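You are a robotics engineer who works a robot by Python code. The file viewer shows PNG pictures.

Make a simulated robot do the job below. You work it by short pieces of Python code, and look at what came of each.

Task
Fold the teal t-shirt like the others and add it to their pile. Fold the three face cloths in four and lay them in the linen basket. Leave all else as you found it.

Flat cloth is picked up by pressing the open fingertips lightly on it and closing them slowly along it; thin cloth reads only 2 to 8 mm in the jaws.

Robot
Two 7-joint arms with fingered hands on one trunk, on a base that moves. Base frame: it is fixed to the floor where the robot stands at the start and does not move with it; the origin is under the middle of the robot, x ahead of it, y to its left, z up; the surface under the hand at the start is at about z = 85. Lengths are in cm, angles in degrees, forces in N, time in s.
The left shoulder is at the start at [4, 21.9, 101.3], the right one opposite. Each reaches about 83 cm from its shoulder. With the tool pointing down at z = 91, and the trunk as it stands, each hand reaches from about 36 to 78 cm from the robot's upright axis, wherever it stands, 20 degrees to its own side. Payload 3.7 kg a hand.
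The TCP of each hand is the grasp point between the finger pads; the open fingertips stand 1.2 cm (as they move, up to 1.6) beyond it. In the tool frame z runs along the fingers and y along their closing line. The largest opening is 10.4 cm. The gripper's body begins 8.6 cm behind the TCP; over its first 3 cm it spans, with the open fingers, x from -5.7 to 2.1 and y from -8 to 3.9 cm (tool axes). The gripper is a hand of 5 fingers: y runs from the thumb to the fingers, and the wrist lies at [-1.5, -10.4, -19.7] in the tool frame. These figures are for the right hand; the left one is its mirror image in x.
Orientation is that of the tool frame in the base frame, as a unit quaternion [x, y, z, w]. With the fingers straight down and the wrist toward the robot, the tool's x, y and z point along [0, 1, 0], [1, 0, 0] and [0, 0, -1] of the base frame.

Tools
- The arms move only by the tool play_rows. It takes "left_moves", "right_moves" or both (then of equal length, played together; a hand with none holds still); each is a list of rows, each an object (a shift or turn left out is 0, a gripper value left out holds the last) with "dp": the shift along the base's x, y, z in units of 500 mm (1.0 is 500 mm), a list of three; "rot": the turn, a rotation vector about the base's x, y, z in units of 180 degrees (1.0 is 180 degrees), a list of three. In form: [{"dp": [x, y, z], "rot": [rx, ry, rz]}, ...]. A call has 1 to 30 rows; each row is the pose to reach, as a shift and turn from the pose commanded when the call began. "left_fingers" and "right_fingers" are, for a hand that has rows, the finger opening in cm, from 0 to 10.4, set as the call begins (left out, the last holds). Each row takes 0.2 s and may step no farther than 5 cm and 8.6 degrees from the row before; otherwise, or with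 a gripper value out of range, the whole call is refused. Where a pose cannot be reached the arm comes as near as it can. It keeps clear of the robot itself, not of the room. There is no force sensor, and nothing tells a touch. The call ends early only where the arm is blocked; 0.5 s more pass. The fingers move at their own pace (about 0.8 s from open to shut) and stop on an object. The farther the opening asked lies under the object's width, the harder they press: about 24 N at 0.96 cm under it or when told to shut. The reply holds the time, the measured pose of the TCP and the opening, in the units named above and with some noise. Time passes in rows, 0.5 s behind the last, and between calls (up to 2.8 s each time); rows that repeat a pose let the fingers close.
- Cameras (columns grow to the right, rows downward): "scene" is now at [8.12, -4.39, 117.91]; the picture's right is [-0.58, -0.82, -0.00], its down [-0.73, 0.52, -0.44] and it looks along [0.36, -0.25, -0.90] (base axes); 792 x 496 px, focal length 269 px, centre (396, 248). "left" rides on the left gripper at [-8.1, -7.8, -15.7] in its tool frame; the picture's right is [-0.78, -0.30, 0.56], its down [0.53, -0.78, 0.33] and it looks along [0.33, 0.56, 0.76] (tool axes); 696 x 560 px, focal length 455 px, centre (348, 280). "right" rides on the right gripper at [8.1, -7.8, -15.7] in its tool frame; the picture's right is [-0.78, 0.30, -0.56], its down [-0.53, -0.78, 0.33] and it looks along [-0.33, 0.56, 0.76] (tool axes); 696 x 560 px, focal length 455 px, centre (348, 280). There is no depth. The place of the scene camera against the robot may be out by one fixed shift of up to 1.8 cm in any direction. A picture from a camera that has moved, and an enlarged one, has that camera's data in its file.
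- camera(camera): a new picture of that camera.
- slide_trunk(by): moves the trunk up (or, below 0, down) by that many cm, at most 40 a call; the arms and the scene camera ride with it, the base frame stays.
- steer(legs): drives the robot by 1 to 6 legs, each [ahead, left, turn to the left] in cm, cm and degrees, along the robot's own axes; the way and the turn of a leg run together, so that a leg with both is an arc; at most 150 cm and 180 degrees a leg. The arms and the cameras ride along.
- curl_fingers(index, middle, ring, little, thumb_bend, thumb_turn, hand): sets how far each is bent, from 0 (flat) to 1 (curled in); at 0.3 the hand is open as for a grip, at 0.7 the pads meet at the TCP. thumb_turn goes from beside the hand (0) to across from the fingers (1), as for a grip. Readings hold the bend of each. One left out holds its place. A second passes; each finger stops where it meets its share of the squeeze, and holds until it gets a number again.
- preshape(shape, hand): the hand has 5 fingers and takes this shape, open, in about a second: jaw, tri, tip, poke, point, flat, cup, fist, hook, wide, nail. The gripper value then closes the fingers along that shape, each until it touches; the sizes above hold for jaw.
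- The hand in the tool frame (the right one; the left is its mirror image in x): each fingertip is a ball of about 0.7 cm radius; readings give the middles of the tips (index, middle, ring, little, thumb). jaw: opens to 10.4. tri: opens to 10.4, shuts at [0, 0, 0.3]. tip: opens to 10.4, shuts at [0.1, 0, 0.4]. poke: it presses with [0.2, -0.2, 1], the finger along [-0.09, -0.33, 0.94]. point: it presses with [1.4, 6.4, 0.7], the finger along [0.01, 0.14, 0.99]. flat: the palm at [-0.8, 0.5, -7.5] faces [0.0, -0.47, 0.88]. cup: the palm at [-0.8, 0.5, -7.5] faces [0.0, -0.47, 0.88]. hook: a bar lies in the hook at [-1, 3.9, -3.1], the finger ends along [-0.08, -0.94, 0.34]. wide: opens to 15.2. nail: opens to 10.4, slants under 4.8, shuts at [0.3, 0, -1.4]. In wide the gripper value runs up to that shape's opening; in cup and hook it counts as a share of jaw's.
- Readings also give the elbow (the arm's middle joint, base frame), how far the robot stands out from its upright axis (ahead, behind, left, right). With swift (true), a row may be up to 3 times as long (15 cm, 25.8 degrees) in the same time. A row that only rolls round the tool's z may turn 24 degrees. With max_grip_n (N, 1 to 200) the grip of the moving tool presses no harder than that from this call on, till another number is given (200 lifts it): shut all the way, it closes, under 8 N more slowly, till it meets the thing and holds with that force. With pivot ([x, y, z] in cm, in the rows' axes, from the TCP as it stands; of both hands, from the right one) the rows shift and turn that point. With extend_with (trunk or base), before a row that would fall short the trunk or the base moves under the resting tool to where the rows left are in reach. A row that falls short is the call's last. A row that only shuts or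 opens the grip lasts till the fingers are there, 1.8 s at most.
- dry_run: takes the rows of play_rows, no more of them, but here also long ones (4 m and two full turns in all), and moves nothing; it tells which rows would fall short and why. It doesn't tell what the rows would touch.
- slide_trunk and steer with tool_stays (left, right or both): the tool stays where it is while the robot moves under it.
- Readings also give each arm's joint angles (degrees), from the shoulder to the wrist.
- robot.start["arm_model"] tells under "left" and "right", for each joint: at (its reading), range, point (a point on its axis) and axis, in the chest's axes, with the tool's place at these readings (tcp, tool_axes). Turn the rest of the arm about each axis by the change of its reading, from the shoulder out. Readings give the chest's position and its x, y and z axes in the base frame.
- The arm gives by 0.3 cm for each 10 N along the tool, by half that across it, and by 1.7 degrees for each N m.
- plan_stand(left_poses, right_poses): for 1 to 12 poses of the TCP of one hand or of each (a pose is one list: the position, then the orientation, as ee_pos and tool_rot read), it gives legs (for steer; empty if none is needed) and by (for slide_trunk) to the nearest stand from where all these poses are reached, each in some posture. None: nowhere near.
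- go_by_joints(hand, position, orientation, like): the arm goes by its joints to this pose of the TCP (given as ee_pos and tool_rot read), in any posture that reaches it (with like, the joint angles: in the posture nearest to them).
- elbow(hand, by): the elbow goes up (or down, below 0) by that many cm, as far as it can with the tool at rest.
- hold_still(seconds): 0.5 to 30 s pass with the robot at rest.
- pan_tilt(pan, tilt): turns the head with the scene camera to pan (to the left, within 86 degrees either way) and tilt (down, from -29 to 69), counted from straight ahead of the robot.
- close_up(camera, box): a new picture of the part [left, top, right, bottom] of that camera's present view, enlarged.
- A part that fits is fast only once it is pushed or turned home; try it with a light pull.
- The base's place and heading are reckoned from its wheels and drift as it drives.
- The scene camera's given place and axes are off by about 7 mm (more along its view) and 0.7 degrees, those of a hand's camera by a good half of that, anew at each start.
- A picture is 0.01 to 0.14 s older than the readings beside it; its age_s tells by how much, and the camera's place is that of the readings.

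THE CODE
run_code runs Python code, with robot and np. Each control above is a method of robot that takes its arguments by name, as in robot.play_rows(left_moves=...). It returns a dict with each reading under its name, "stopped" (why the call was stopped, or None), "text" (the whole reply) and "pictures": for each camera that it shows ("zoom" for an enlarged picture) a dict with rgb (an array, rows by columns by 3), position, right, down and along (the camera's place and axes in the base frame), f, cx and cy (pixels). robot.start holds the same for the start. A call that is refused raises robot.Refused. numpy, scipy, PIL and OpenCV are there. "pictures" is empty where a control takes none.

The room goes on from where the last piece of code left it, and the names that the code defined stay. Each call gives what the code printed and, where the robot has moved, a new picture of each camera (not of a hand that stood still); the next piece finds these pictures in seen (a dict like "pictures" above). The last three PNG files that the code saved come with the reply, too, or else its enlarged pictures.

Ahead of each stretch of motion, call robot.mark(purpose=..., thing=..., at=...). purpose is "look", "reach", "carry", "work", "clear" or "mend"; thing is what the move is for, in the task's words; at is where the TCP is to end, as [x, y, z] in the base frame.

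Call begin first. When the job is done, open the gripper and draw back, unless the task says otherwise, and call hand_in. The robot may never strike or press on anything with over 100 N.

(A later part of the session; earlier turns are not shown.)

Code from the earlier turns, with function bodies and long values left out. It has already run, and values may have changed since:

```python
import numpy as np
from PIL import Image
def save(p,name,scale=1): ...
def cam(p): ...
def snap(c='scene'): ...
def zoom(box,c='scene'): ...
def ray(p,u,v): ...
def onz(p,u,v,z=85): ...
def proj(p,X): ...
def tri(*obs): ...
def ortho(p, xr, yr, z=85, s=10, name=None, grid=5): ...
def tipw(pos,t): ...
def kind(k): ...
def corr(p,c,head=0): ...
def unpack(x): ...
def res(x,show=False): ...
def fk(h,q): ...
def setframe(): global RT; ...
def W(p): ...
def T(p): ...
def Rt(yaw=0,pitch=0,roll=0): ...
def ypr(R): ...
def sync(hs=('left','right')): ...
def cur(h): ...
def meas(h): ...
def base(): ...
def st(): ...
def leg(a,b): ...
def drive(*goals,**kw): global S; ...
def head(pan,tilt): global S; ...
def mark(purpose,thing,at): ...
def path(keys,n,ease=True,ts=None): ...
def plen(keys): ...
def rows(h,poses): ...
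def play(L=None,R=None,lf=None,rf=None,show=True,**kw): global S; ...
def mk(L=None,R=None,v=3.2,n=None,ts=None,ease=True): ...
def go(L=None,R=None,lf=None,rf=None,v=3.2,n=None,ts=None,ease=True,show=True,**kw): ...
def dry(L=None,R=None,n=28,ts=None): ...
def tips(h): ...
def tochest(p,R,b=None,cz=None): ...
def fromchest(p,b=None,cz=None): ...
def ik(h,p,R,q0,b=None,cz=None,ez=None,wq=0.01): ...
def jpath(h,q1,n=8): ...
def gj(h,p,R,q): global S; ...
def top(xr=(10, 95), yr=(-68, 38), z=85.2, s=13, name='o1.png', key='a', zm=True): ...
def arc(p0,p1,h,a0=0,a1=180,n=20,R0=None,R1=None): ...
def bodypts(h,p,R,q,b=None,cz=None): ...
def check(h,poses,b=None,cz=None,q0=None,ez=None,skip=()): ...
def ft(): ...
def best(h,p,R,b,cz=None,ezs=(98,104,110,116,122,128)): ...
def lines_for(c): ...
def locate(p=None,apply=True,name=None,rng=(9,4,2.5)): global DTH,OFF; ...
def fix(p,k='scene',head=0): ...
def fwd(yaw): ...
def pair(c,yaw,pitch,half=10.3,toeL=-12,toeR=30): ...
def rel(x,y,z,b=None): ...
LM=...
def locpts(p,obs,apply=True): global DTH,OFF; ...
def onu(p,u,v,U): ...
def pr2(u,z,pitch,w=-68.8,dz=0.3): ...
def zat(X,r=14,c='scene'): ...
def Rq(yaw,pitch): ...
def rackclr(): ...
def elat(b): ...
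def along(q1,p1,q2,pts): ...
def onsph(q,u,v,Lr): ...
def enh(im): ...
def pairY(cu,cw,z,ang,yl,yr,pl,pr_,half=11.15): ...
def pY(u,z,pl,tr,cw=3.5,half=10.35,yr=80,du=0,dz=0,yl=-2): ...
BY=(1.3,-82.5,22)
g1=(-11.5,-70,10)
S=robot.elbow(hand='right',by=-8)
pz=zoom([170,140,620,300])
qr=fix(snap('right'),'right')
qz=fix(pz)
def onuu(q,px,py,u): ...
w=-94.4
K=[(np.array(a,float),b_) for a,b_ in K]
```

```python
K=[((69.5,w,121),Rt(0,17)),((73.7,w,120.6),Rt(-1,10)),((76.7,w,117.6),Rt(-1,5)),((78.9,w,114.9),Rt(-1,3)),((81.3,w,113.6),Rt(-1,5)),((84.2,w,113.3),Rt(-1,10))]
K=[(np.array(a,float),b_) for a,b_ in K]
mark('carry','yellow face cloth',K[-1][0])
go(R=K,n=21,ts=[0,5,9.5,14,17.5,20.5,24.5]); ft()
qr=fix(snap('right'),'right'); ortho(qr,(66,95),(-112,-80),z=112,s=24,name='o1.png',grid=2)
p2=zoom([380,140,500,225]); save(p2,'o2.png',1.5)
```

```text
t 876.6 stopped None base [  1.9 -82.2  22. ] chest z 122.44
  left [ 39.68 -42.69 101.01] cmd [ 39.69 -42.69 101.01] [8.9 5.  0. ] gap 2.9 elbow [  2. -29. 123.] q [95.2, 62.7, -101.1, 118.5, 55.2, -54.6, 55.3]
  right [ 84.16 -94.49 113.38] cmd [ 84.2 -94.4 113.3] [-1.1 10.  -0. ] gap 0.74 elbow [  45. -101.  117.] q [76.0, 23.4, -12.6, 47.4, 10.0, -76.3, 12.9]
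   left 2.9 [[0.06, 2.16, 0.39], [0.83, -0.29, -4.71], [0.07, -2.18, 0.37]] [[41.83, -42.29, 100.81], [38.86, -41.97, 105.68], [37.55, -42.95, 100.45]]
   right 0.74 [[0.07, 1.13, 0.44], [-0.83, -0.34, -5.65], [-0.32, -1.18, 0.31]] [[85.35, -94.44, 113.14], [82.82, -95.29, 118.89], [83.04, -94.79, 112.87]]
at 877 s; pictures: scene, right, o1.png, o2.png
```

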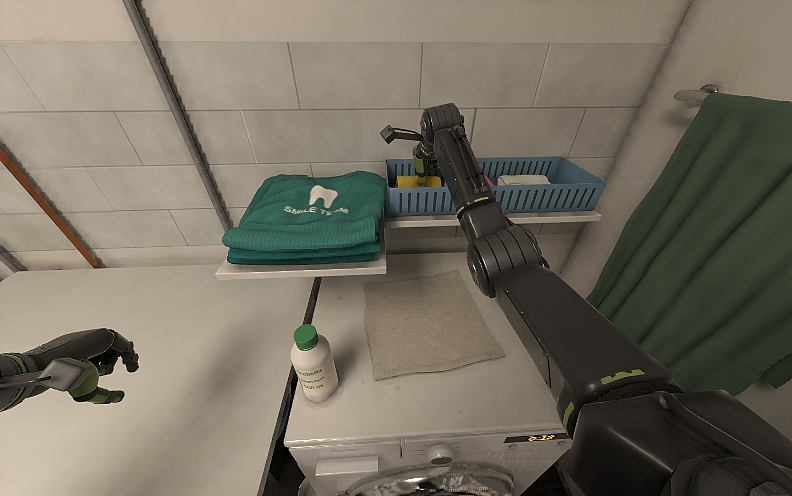

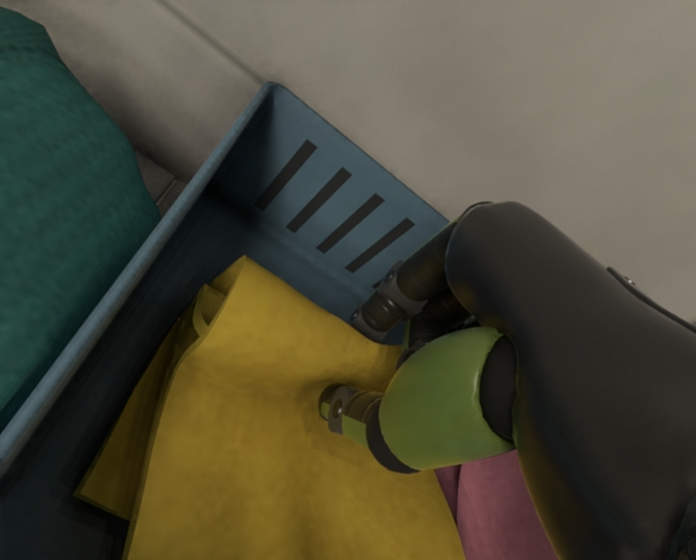

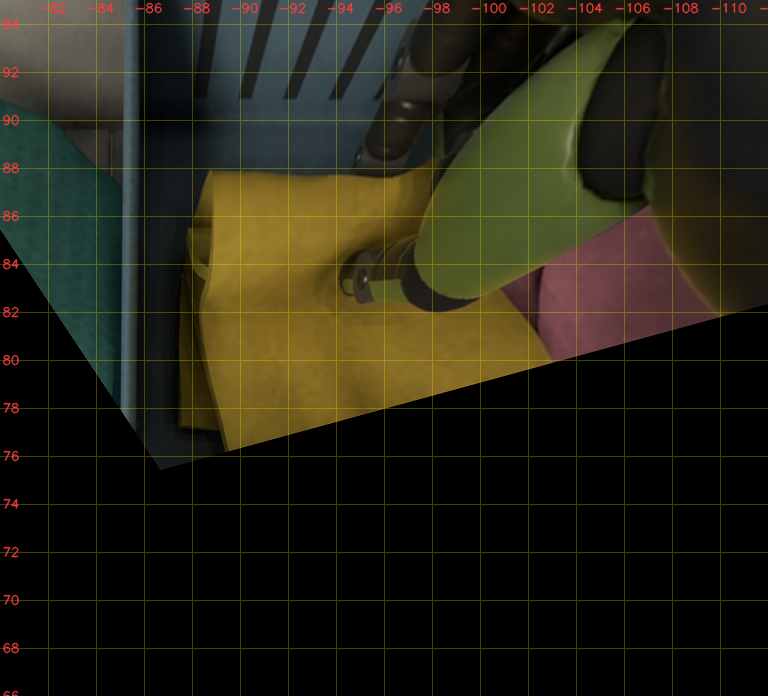

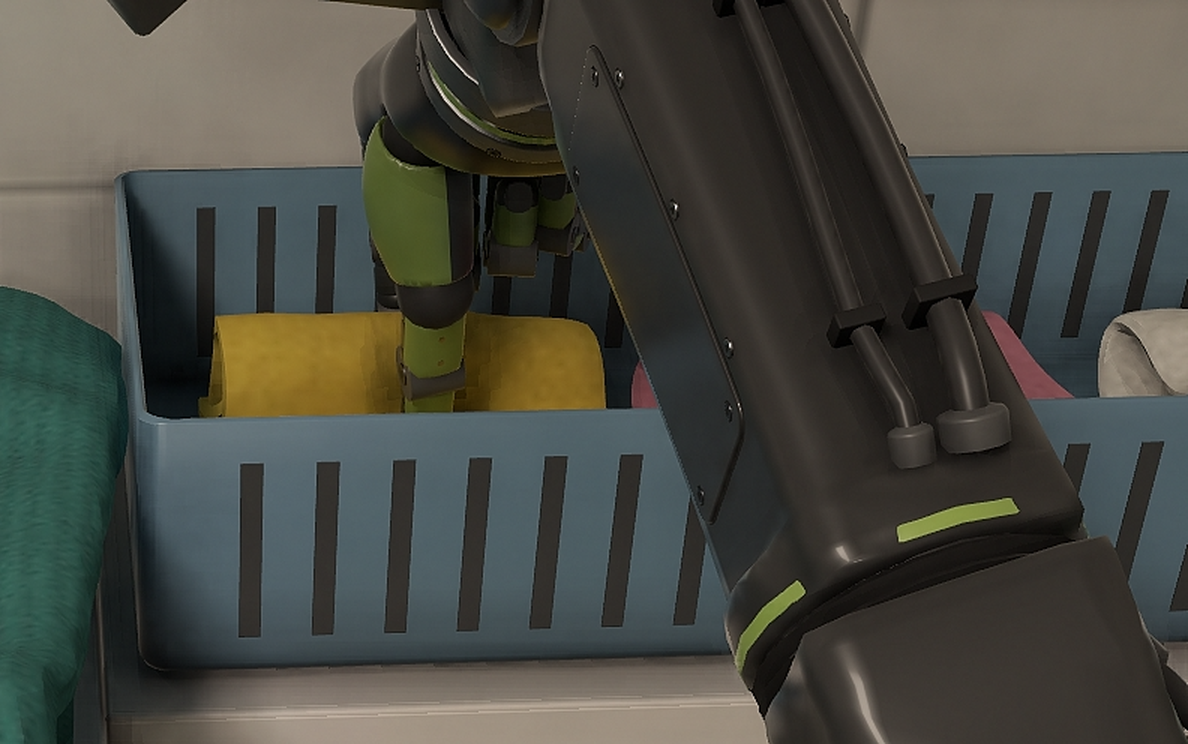

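```python
K=[((85.0,w,113.4),Rt(-1,13)),((85.8,w,113.9),Rt(-1,16))]
K=[(np.array(a,float),b_) for a,b_ in K]
mark('clear','yellow face cloth',(76.5,-96,124.8))
go(R=K,n=4,rf=3.4,ease=False,show=False)
K=[((85.5,w,116.8),Rt(-1,17)),((82,w-.3,121.5),Rt(-1,13)),((76.5,-96.5,124.8),Rt(0,10))]
K=[(np.array(a,float),b_) for a,b_ in K]
go(R=K,n=8); ft()
qr=fix(snap('right'),'right'); ortho(qr,(66,95),(-118,-80),z=111.5,s=24,name='o1.png',grid=2)
p2=zoom([380,140,580,225]); save(p2,'o2.png',1.5)
```

```text
t 880.0 stopped None base [  1.9 -82.2  22. ] chest z 122.42
  left [ 39.69 -42.71 101.01] cmd [ 39.69 -42.69 101.01] [8.9 5.  0.2] gap 2.9 elbow [  2. -29. 123.] q [95.2, 62.7, -101.1, 118.5, 55.2, -54.6, 55.2]
  right [ 76.54 -96.69 124.88] cmd [ 76.5 -96.5 124.8] [-0.3 10.   0.2] gap 3.16 elbow [  45. -103.  119.] q [80.1, 27.1, -10.1, 67.6, 12.2, -99.9, 11.1]
   left 2.9 [[0.06, 2.16, 0.39], [0.83, -0.29, -4.71], [0.07, -2.18, 0.37]] [[41.85, -42.31, 100.81], [38.88, -42.01, 105.68], [37.57, -42.97, 100.45]]
   right 3.16 [[-0.02, 2.43, 0.41], [-0.82, -0.37, -4.65], [-0.02, -2.46, 0.42]] [[79.0, -96.72, 124.9], [75.36, -97.52, 129.39], [74.19, -96.7, 124.04]]
at 880 s; pictures: scene, right, o1.png, o2.png
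```

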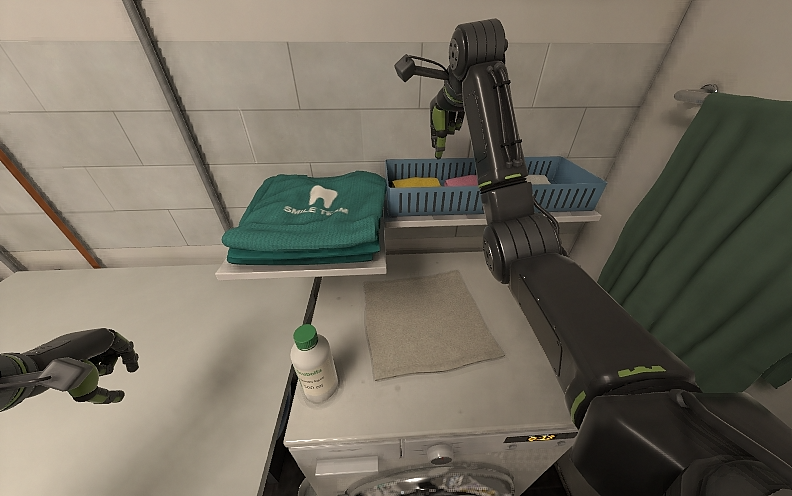

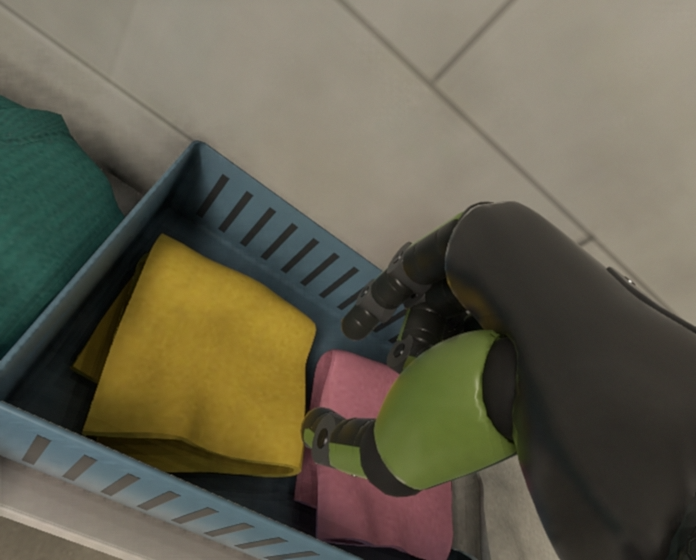

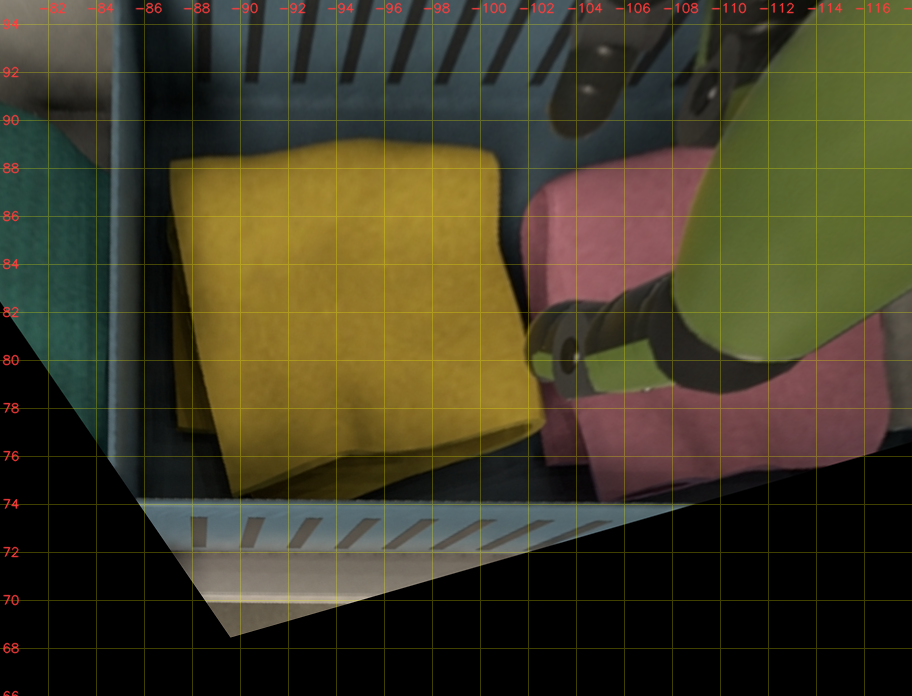

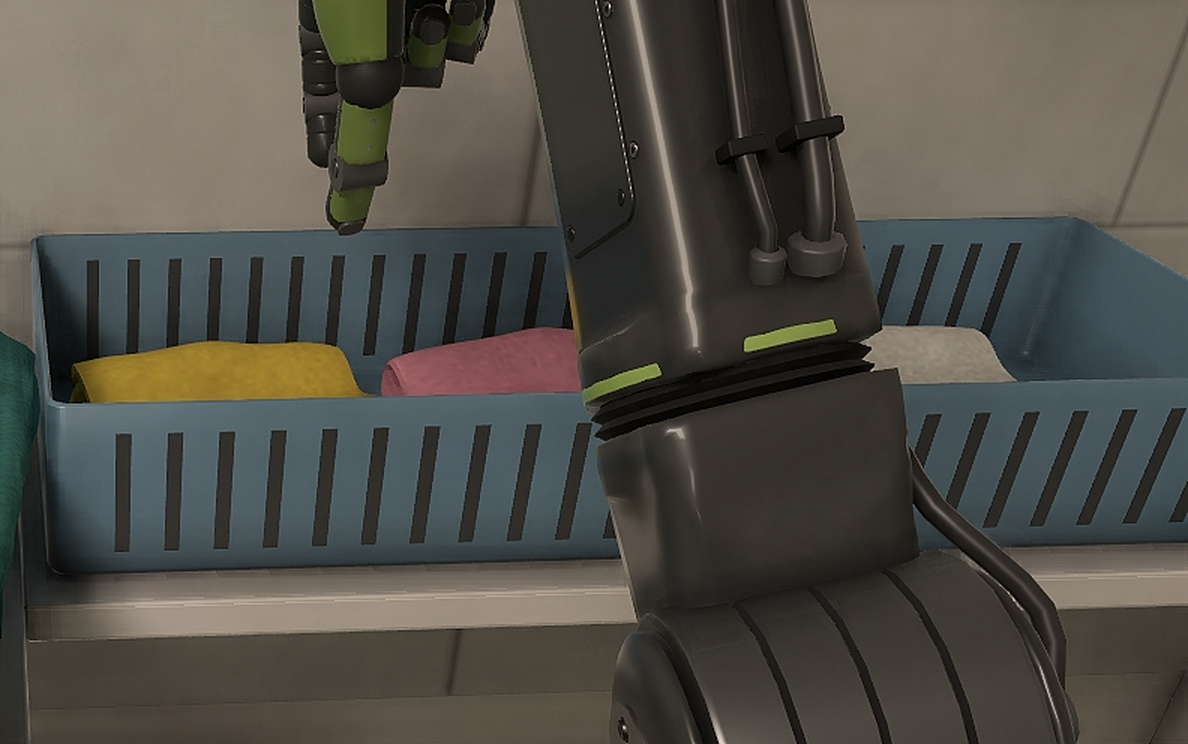

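```python
pr=zoom([40,210,340,500],'right'); save(pr,'o1.png',1.8); qr=fix(pr,'right')
im=np.asarray(Image.open('o1.png')).astype(float); Image.fromarray(np.clip(255*(im/255)**0.6*1.15,0,255).astype(np.uint8)).save('o1.png')
ortho(qr,(70,92),(-106,-84),z=111.3,s=36,name='o2.png',grid=2)
im=np.asarray(Image.open('o2.png')).astype(float); Image.fromarray(np.clip(255*(im/255)**0.6*1.15,0,255).astype(np.uint8)).save('o2.png')
```

```text
at 880 s; pictures: o1.png, o2.png
```

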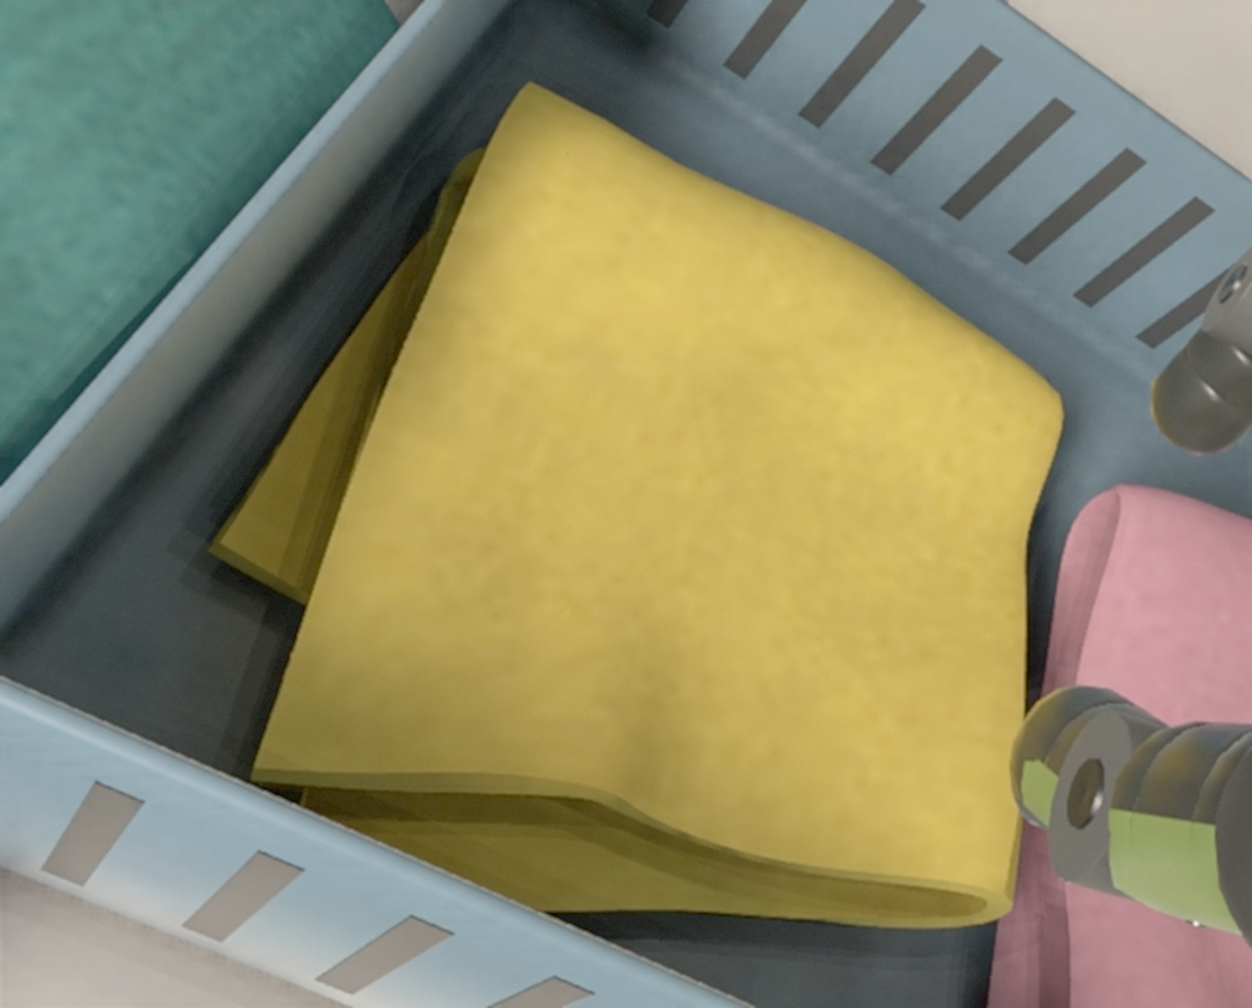

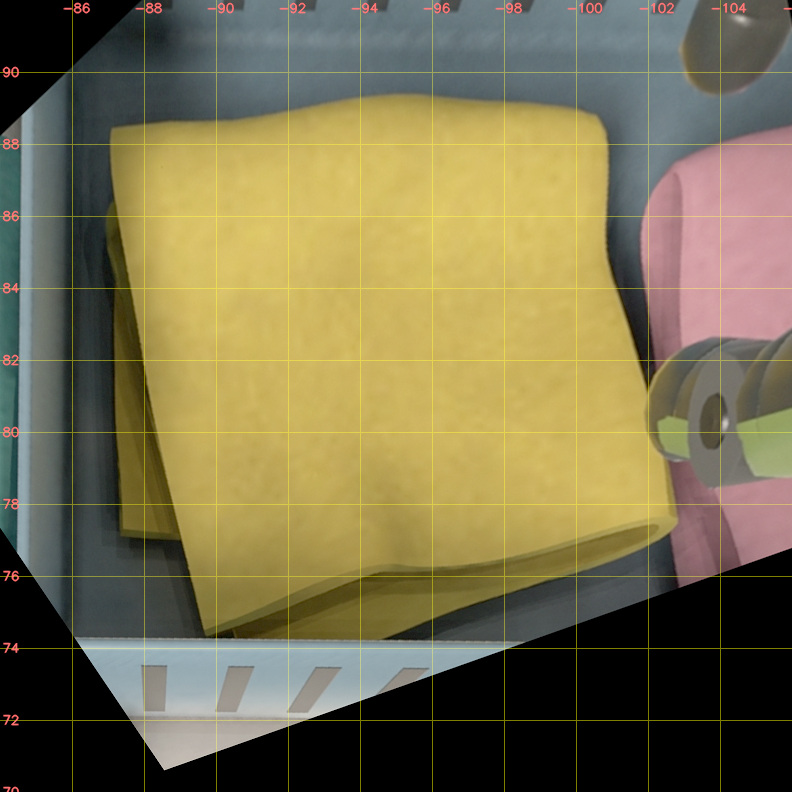

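```python
q0=fix(snap('right'),'right')
ortho(q0,(68,94),(-104,-82),z=117,s=30,name='o1.png',grid=1)
ortho(qr,(71,83),(-100,-85),z=110.9,s=60,name='o2.png',grid=1)
im=np.asarray(Image.open('o2.png')).astype(float); Image.fromarray(np.clip(255*(im/255)**0.6*1.15,0,255).astype(np.uint8)).save('o2.png')
print(q0['position'])
for pit in (0,3):
    check('right',[(np.array(p),Rt(0,pit)) for p in [(80.5,-92,120),(80.5,-92,112),(81,-89.4,112)]])
dry(R=[((80.5,-92,120),Rt(0,1)),((80.5,-92,112),Rt(0,0)),((81,-89.4,112),Rt(0,0))],n=12)
print(S['right_bend'],S['right_fingertips'])
```

```text
[ 66.65604074 -88.24786222 139.00996765]
right [ 80.5 -92.  120. ] [ 0. -0.  0.] q [90, 19, -14, 36, 9, -89, 11] err 0.0 lim 26 el [45, -99, 125] (np.float64(6.2), 'fing', 'wall')
right [ 80.5 -92.  112. ] [ 0. -0.  0.] q [76, 21, -12, 48, 10, -87, 13] err 0.0 lim 28 el [45, -100, 117] (np.float64(2.7), 'thumbbase', 'bfront')
right [ 81.  -89.4 112. ] [ 0. -0.  0.] q [79, 18, -14, 42, 9, -84, 15] err 0.0 lim 31 el [45, -98, 119] (np.float64(0.9), 'fing', 'bleft')
right [ 80.5 -92.  120. ] [0. 3. 0.] q [86, 20, -14, 44, 9, -89, 12] err 0.0 lim 26 el [46, -99, 122] (np.float64(6.5), 'fing', 'wall')
right [ 80.5 -92.  112. ] [0. 3. 0.] q [73, 21, -12, 53, 10, -86, 14] err 0.0 lim 29 el [45, -100, 116] (np.float64(2.2), 'thumbbase', 'bfront')
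right [ 81.  -89.4 112. ] [0. 3. 0.] q [76, 18, -14, 49, 9, -84, 16] err 0.0 lim 31 el [45, -99, 117] (np.float64(0.9), 'fing', 'bleft')
every row is in reach
right fingertips at the last pose, as now bent (base frame): [[93.9, -76.7, 111.6], [91.3, -78.0, 116.7], [91.2, -79.6, 117.5], [91.3, -80.8, 118.2], [89.2, -77.3, 111.6]]
[0.56, 0.93, 0.95, 0.96, 0.59, 1.0] [[-0.02, 2.43, 0.41], [-0.82, -0.37, -4.65], [-2.48, -0.72, -5.47], [-3.69, -0.8, -6.17], [-0.02, -2.46, 0.42]]
at 880 s; pictures: scene, o1.png, o2.png
```

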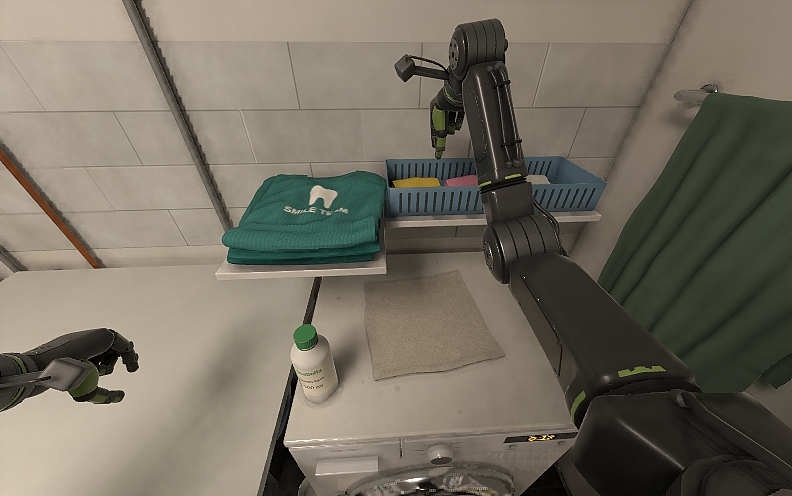

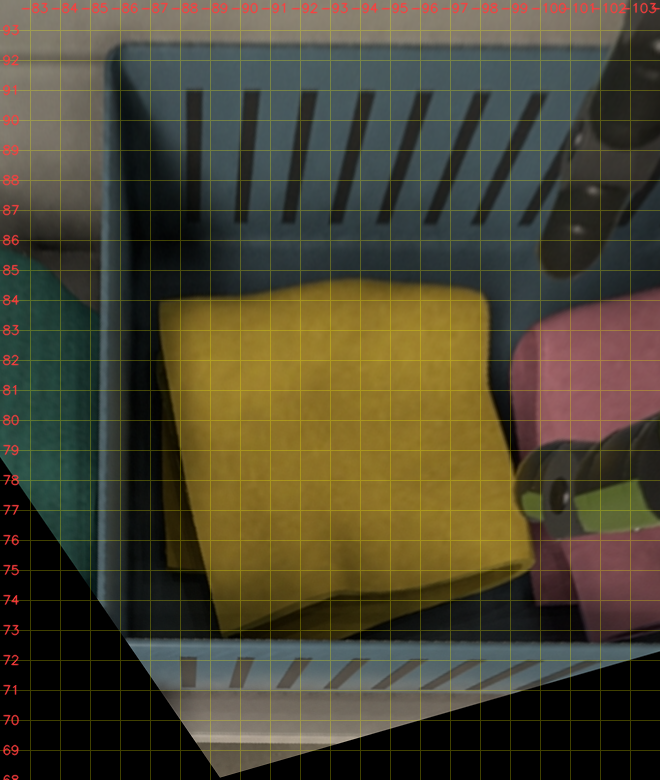

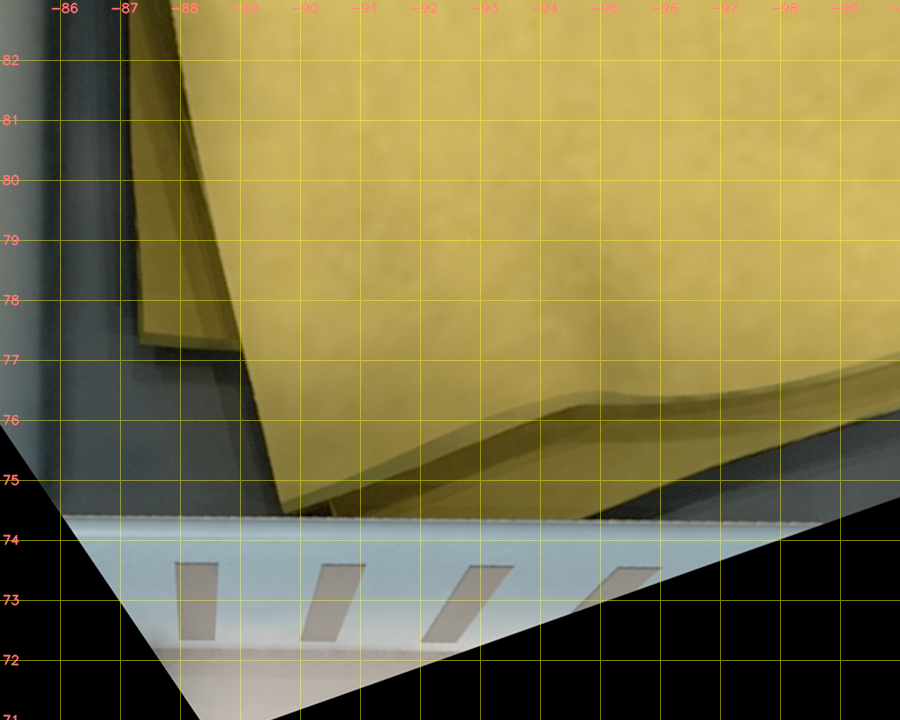

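```python
mark('mend','yellow face cloth',(80.5,-92,112.1))
S=robot.curl_fingers(index=0.95,thumb_bend=0.38,hand='right')
print(S['right_bend'],S['right_fingertips'])
th=np.array(S['right_fingertips'][4]);Rr=Rt(0,0)
def tcp_for(tip): return np.array(tip)-Rr.apply(th)
print(tcp_for((75.6,-92,111.8)))
go(R=[(tcp_for((75.4,-93,120)),Rt(0,3)),(tcp_for((75.6,-92,114.2)),Rr)],n=7); ft()
print(np.round(tips('right'),2))
p2=zoom([380,140,500,225]); save(p2,'o2.png',1.5)
qr=fix(snap('right'),'right'); ortho(qr,(70,92),(-106,-84),z=111,s=36,name='o1.png',grid=1)
```

```text
[0.7, 0.93, 0.95, 0.96, 0.45, 1.0] [[0.44, 1.11, 0.16], [-0.82, -0.37, -4.65], [-2.48, -0.72, -5.47], [-3.69, -0.8, -6.17], [-0.33, -4.28, 0.24]]
[ 79.88 -91.67 112.04]
t 883.8 stopped None base [  1.9 -82.2  22. ] chest z 122.42
  left [ 39.69 -42.69 101.01] cmd [ 39.69 -42.69 101.01] [8.9 5.  0. ] gap 2.9 elbow [  2. -29. 123.] q [95.2, 62.8, -101.1, 118.6, 55.2, -54.6, 55.3]
  right [ 80.14 -91.66 114.31] cmd [ 79.88 -91.67 114.44] [-0.   0.2  0.2] gap 2.06 elbow [  45. -100.  119.] q [79.1, 20.5, -12.5, 48.0, 10.4, -89.6, 13.2]
   left 2.9 [[0.06, 2.16, 0.39], [0.83, -0.29, -4.71], [0.07, -2.18, 0.37]] [[41.84, -42.29, 100.81], [38.87, -41.98, 105.68], [37.56, -42.95, 100.45]]
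   right 2.06 [[0.41, -1.43, -1.6], [-0.82, -0.37, -4.65], [-0.33, -4.28, 0.24]] [[78.7, -91.25, 115.91], [79.75, -92.49, 118.96], [75.86, -91.98, 114.06]]
[[ 78.7  -91.25 115.91]
 [ 79.75 -92.49 118.96]
 [ 79.4  -94.15 119.77]
 [ 79.31 -95.36 120.47]
 [ 75.86 -91.98 114.06]]
at 884 s; pictures: scene, right, o2.png, o1.png
```

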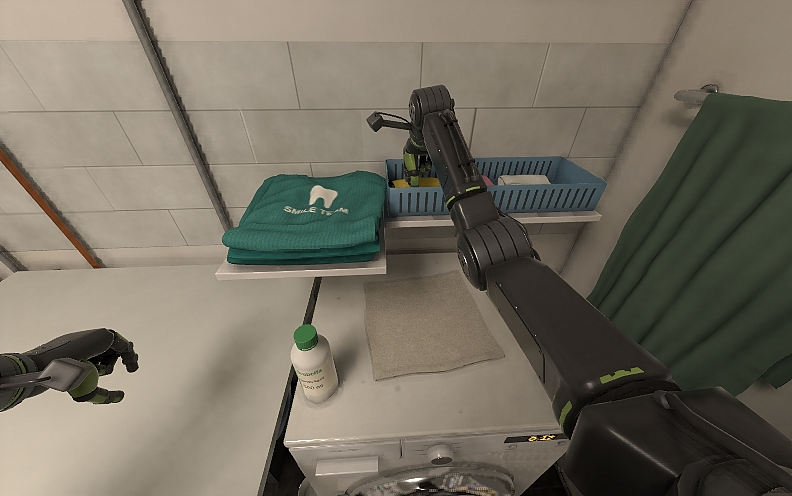

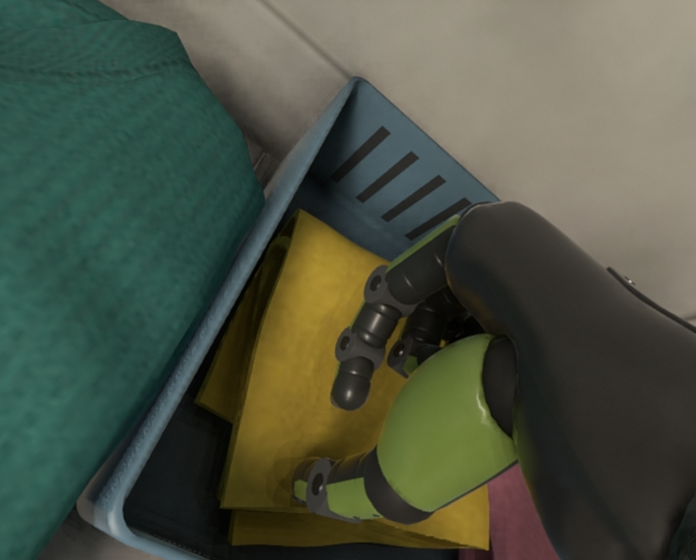

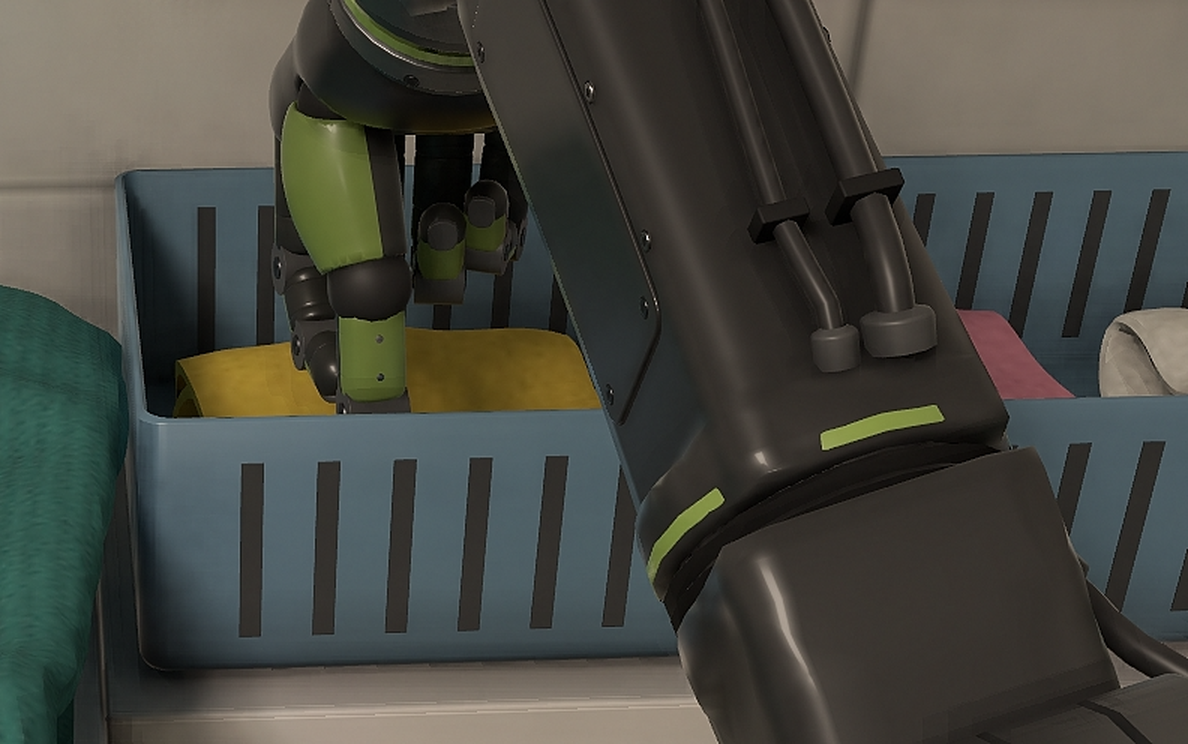

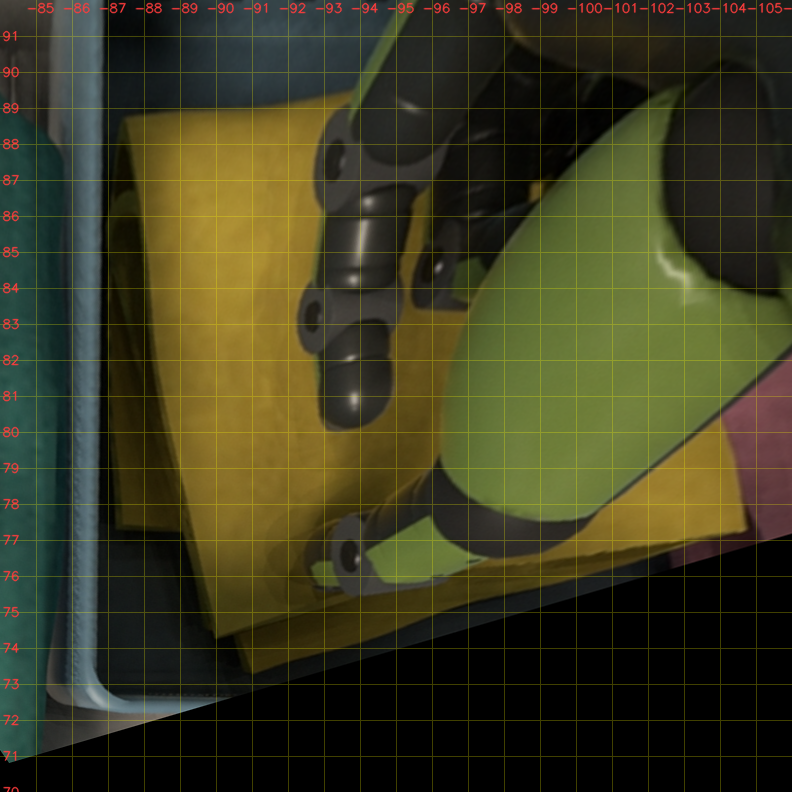

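```python
print(S['right_bend'])
print('layer1 corner',tri((q0,85,434),(qr,221,509)))
print('bottom corner',tri((q0,73,369),(qr,196,401)))
print('crease left',tri((q0,162,235),(qr,299,209)))
print('fold end right',tri((q0,301,472),(qr,489,549)))
for z in (110.3,110.7,111): print(np.round(onz(qr,230,546,z),1))
```

```text
[0.81, 0.93, 0.95, 0.96, 0.43, 1.0]
layer1 corner (array([ 74.2, -89.8, 111.8]), [0.05, 0.05])
bottom corner (array([ 77.6, -87.5, 110.1]), [0.01, 0.01])
crease left (array([ 87.7, -87.2, 112.2]), [0.02, 0.02])
fold end right (array([  76.6, -101.6,  113.7]), [0.08, 0.08])
[ 73.3 -91.2 110.3]
[ 73.3 -91.1 110.7]
[ 73.3 -90.9 111. ]
at 884 s; pictures: none, as the robot has not moved
```

```python
Rr=Rt(0,3)
def tcp_for(tip): return np.array(tip)-Rr.apply(th)-[0.25,0,0]
go(R=[(tcp_for((75.5,-92.1,111.8)),Rr)],n=4,show=False); print(np.round(tips('right'),2),S['right_bend'])
save(snap('right'),'o1.png',1.3)
go(R=[(tcp_for((76.0,-90.6,111.8)),Rr)],n=4); print(np.round(tips('right'),2))
qr=fix(snap('right'),'right'); ortho(qr,(70,92),(-106,-84),z=111,s=36,name='o2.png',grid=1)
```

```text
[[ 77.95 -91.46 114.52]
 [ 79.03 -92.68 117.17]
 [ 78.64 -94.34 117.97]
 [ 78.52 -95.55 118.66]
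 [ 74.43 -92.   112.14]] [0.83, 0.93, 0.95, 0.96, 0.33, 1.0]
t 886.4 stopped None base [  1.9 -82.2  22. ] chest z 122.42
  left [ 39.68 -42.7  101.01] cmd [ 39.69 -42.69 101.01] [8.9 5.  0. ] gap 2.9 elbow [  2. -29. 123.] q [95.2, 62.7, -101.1, 118.5, 55.2, -54.6, 55.3]
  right [ 80.15 -90.34 112.39] cmd [ 80.01 -90.27 112.26] [-0.   2.5  0.2] gap 3.43 elbow [  45. -100.  116.] q [74.1, 20.1, -12.4, 53.6, 9.7, -87.8, 15.5]
[[ 78.3  -89.96 114.77]
 [ 79.57 -91.17 117.02]
 [ 79.18 -92.84 117.81]
 [ 79.07 -94.05 118.5 ]
 [ 74.31 -90.75 112.07]]
at 886 s; pictures: scene, right, o1.png, o2.png
```

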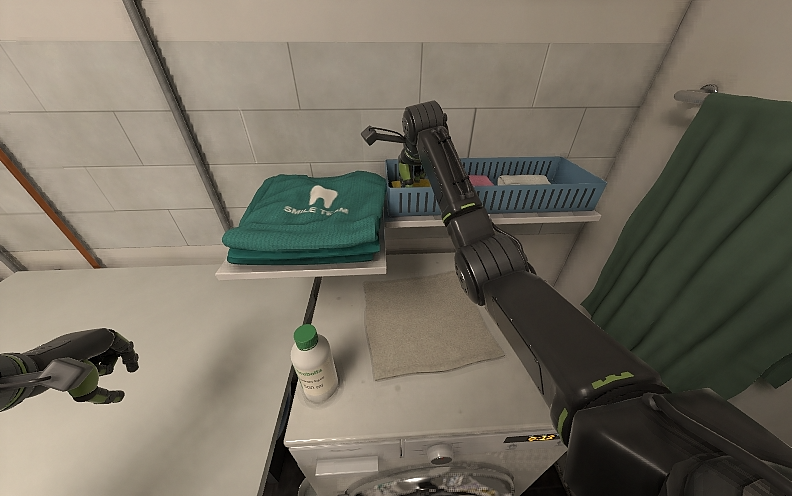

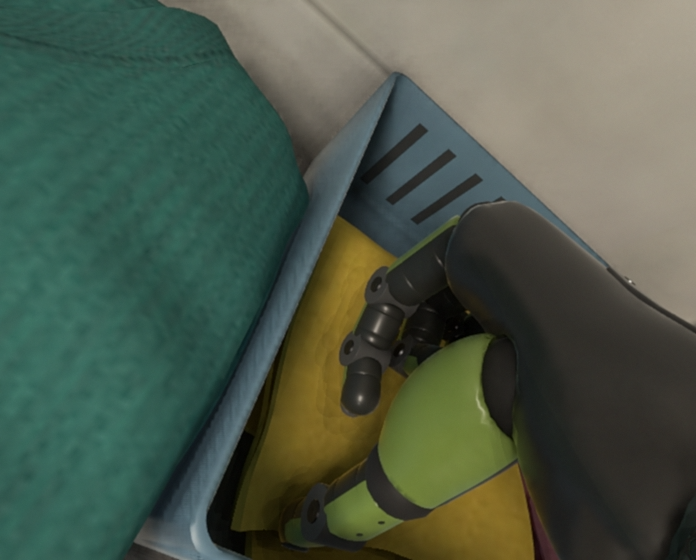

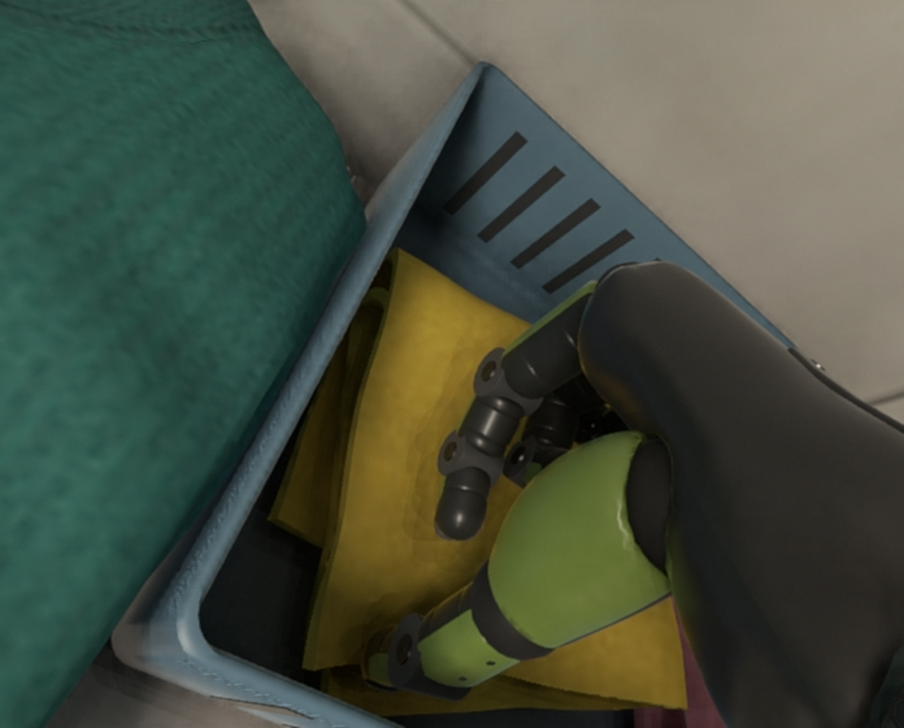

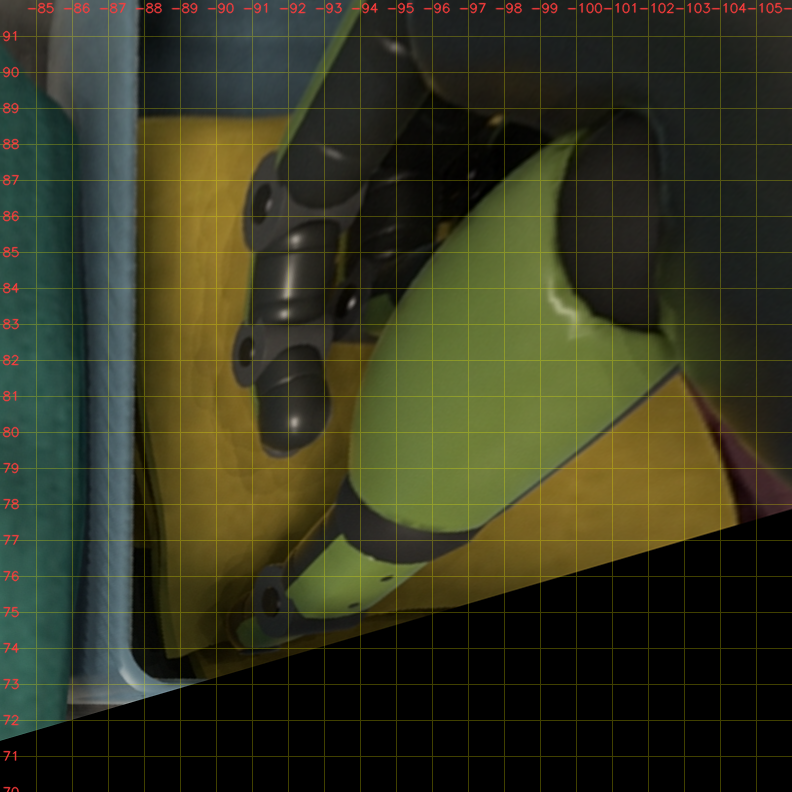

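```python
pc,Rc=cur('right')
go(R=[(pc+[1.7,1.2,0.15],Rc)],n=4); print(np.round(tips('right'),2),S['right_bend'])
qr=fix(snap('right'),'right'); ortho(qr,(70,92),(-106,-84),z=111,s=36,name='o2.png',grid=1)
p2=zoom([380,140,500,225]); save(p2,'o1.png',1.5)
```

```text
t 887.7 stopped None base [  1.9 -82.2  22. ] chest z 122.42
  left [ 39.68 -42.68 101.  ] cmd [ 39.69 -42.69 101.01] [8.9 5.  0. ] gap 2.9 elbow [  2. -29. 123.] q [95.2, 62.7, -101.1, 118.5, 55.2, -54.6, 55.3]
  right [ 81.73 -89.16 112.4 ] cmd [ 81.71 -89.07 112.41] [-0.   2.5  0.1] gap 3.66 elbow [ 45. -98. 118.] q [78.9, 17.8, -13.5, 43.5, 8.5, -82.7, 15.1]
[[ 79.92 -88.78 115.25]
 [ 81.16 -89.99 117.03]
 [ 80.77 -91.65 117.83]
 [ 80.66 -92.86 118.52]
 [ 75.89 -89.58 112.08]] [0.86, 0.93, 0.95, 0.96, 0.36, 1.0]
at 888 s; pictures: scene, right, o2.png, o1.png
```

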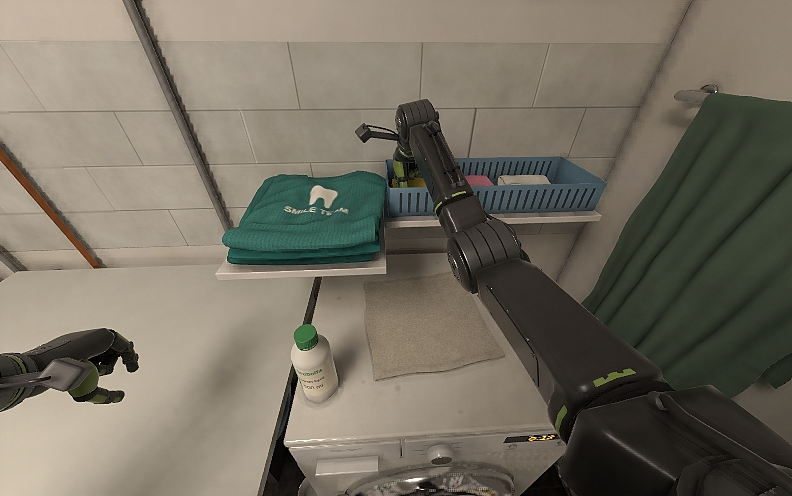

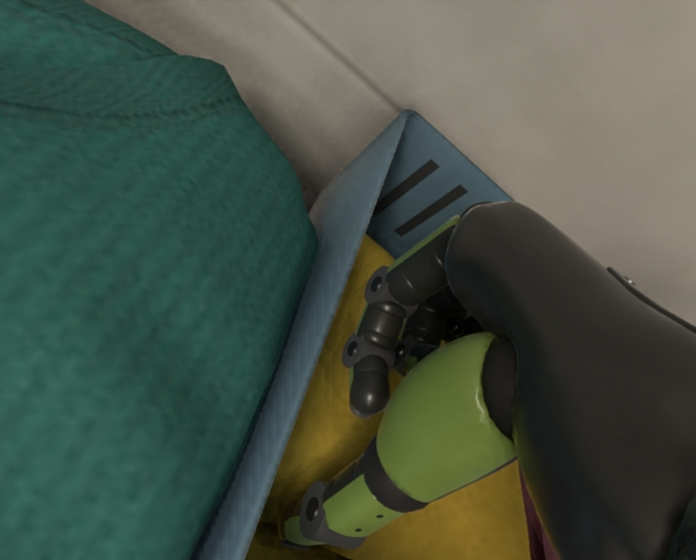

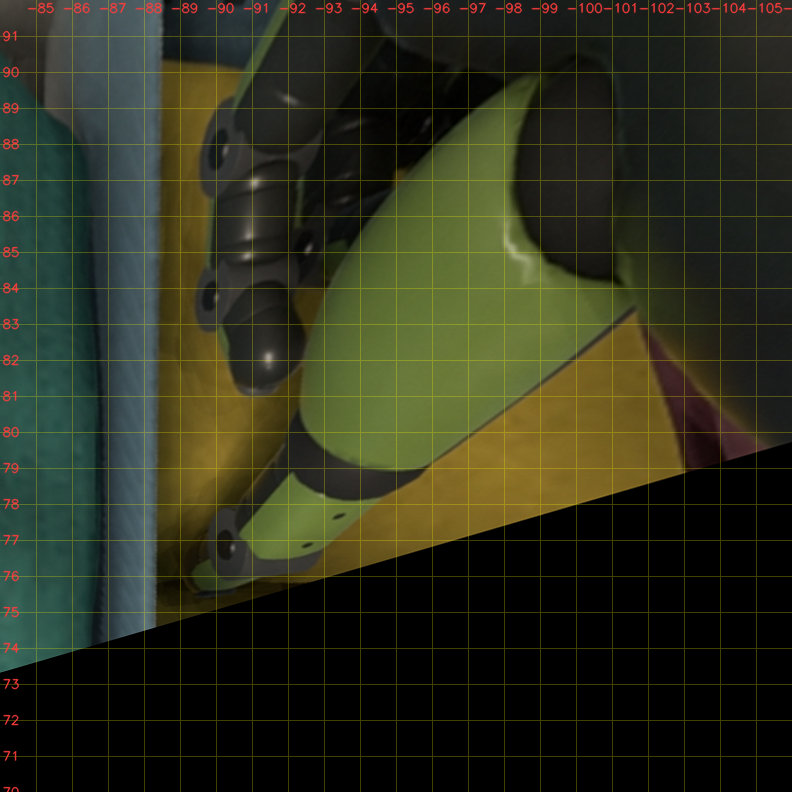

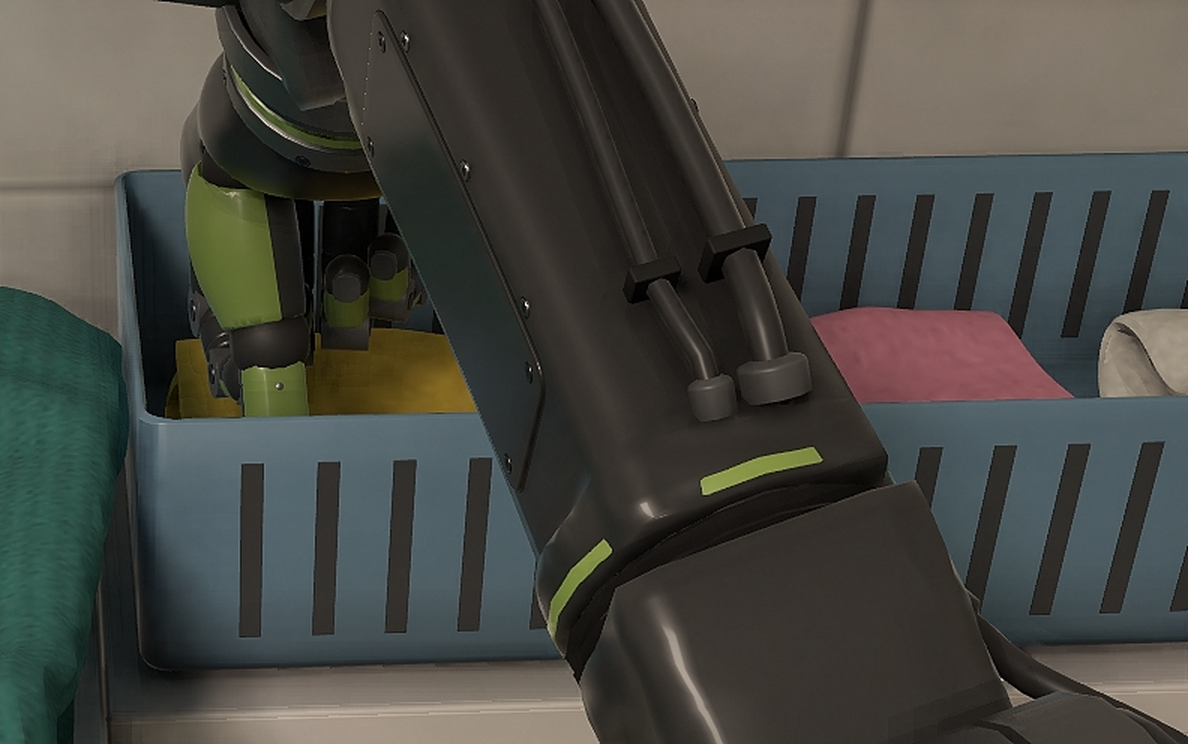

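```python
mark('clear','yellow face cloth',(78.5,-97,124.5))
go(R=[((81.7,-89.3,115),Rt(0,3)),((81,-92,120.5),Rt(0,6)),((78.5,-97,124.5),Rt(0,8))],n=7,rf=6,max_grip_n=20); ft()
pr=zoom([20,200,400,560],'right'); save(pr,'o1.png',1.6); qr=fix(pr,'right')
ortho(qr,(70,92),(-106,-84),z=111.3,s=36,name='o2.png',grid=2)
for nme in ('o1.png','o2.png'):
    im=np.asarray(Image.open(nme)).astype(float); Image.fromarray(np.clip(255*(im/255)**0.6*1.15,0,255).astype(np.uint8)).save(nme)
```

```text
t 890.0 stopped None base [  1.9 -82.2  22. ] chest z 122.47
  left [ 39.72 -42.68 100.99] cmd [ 39.69 -42.69 101.01] [8.9 5.  0.2] gap 2.9 elbow [  2. -29. 123.] q [95.1, 62.7, -101.1, 118.5, 55.1, -54.6, 55.3]
  right [ 78.58 -97.3  124.47] cmd [ 78.5 -97.  124.5] [-0.1  7.6 -0.1] gap 6.29 elbow [  45. -103.  122.] q [84.5, 27.0, -12.2, 57.2, 13.0, -95.8, 9.3]
   left 2.9 [[0.06, 2.16, 0.39], [0.83, -0.29, -4.71], [0.07, -2.18, 0.37]] [[41.87, -42.28, 100.79], [38.9, -41.98, 105.66], [37.59, -42.94, 100.43]]
   right 6.29 [[-0.03, 3.74, 0.4], [-0.82, -0.37, -4.65], [-0.02, -3.77, 0.37]] [[82.34, -97.33, 124.56], [77.6, -98.11, 129.03], [74.89, -97.31, 123.61]]
at 890 s; pictures: scene, right, o1.png, o2.png
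```

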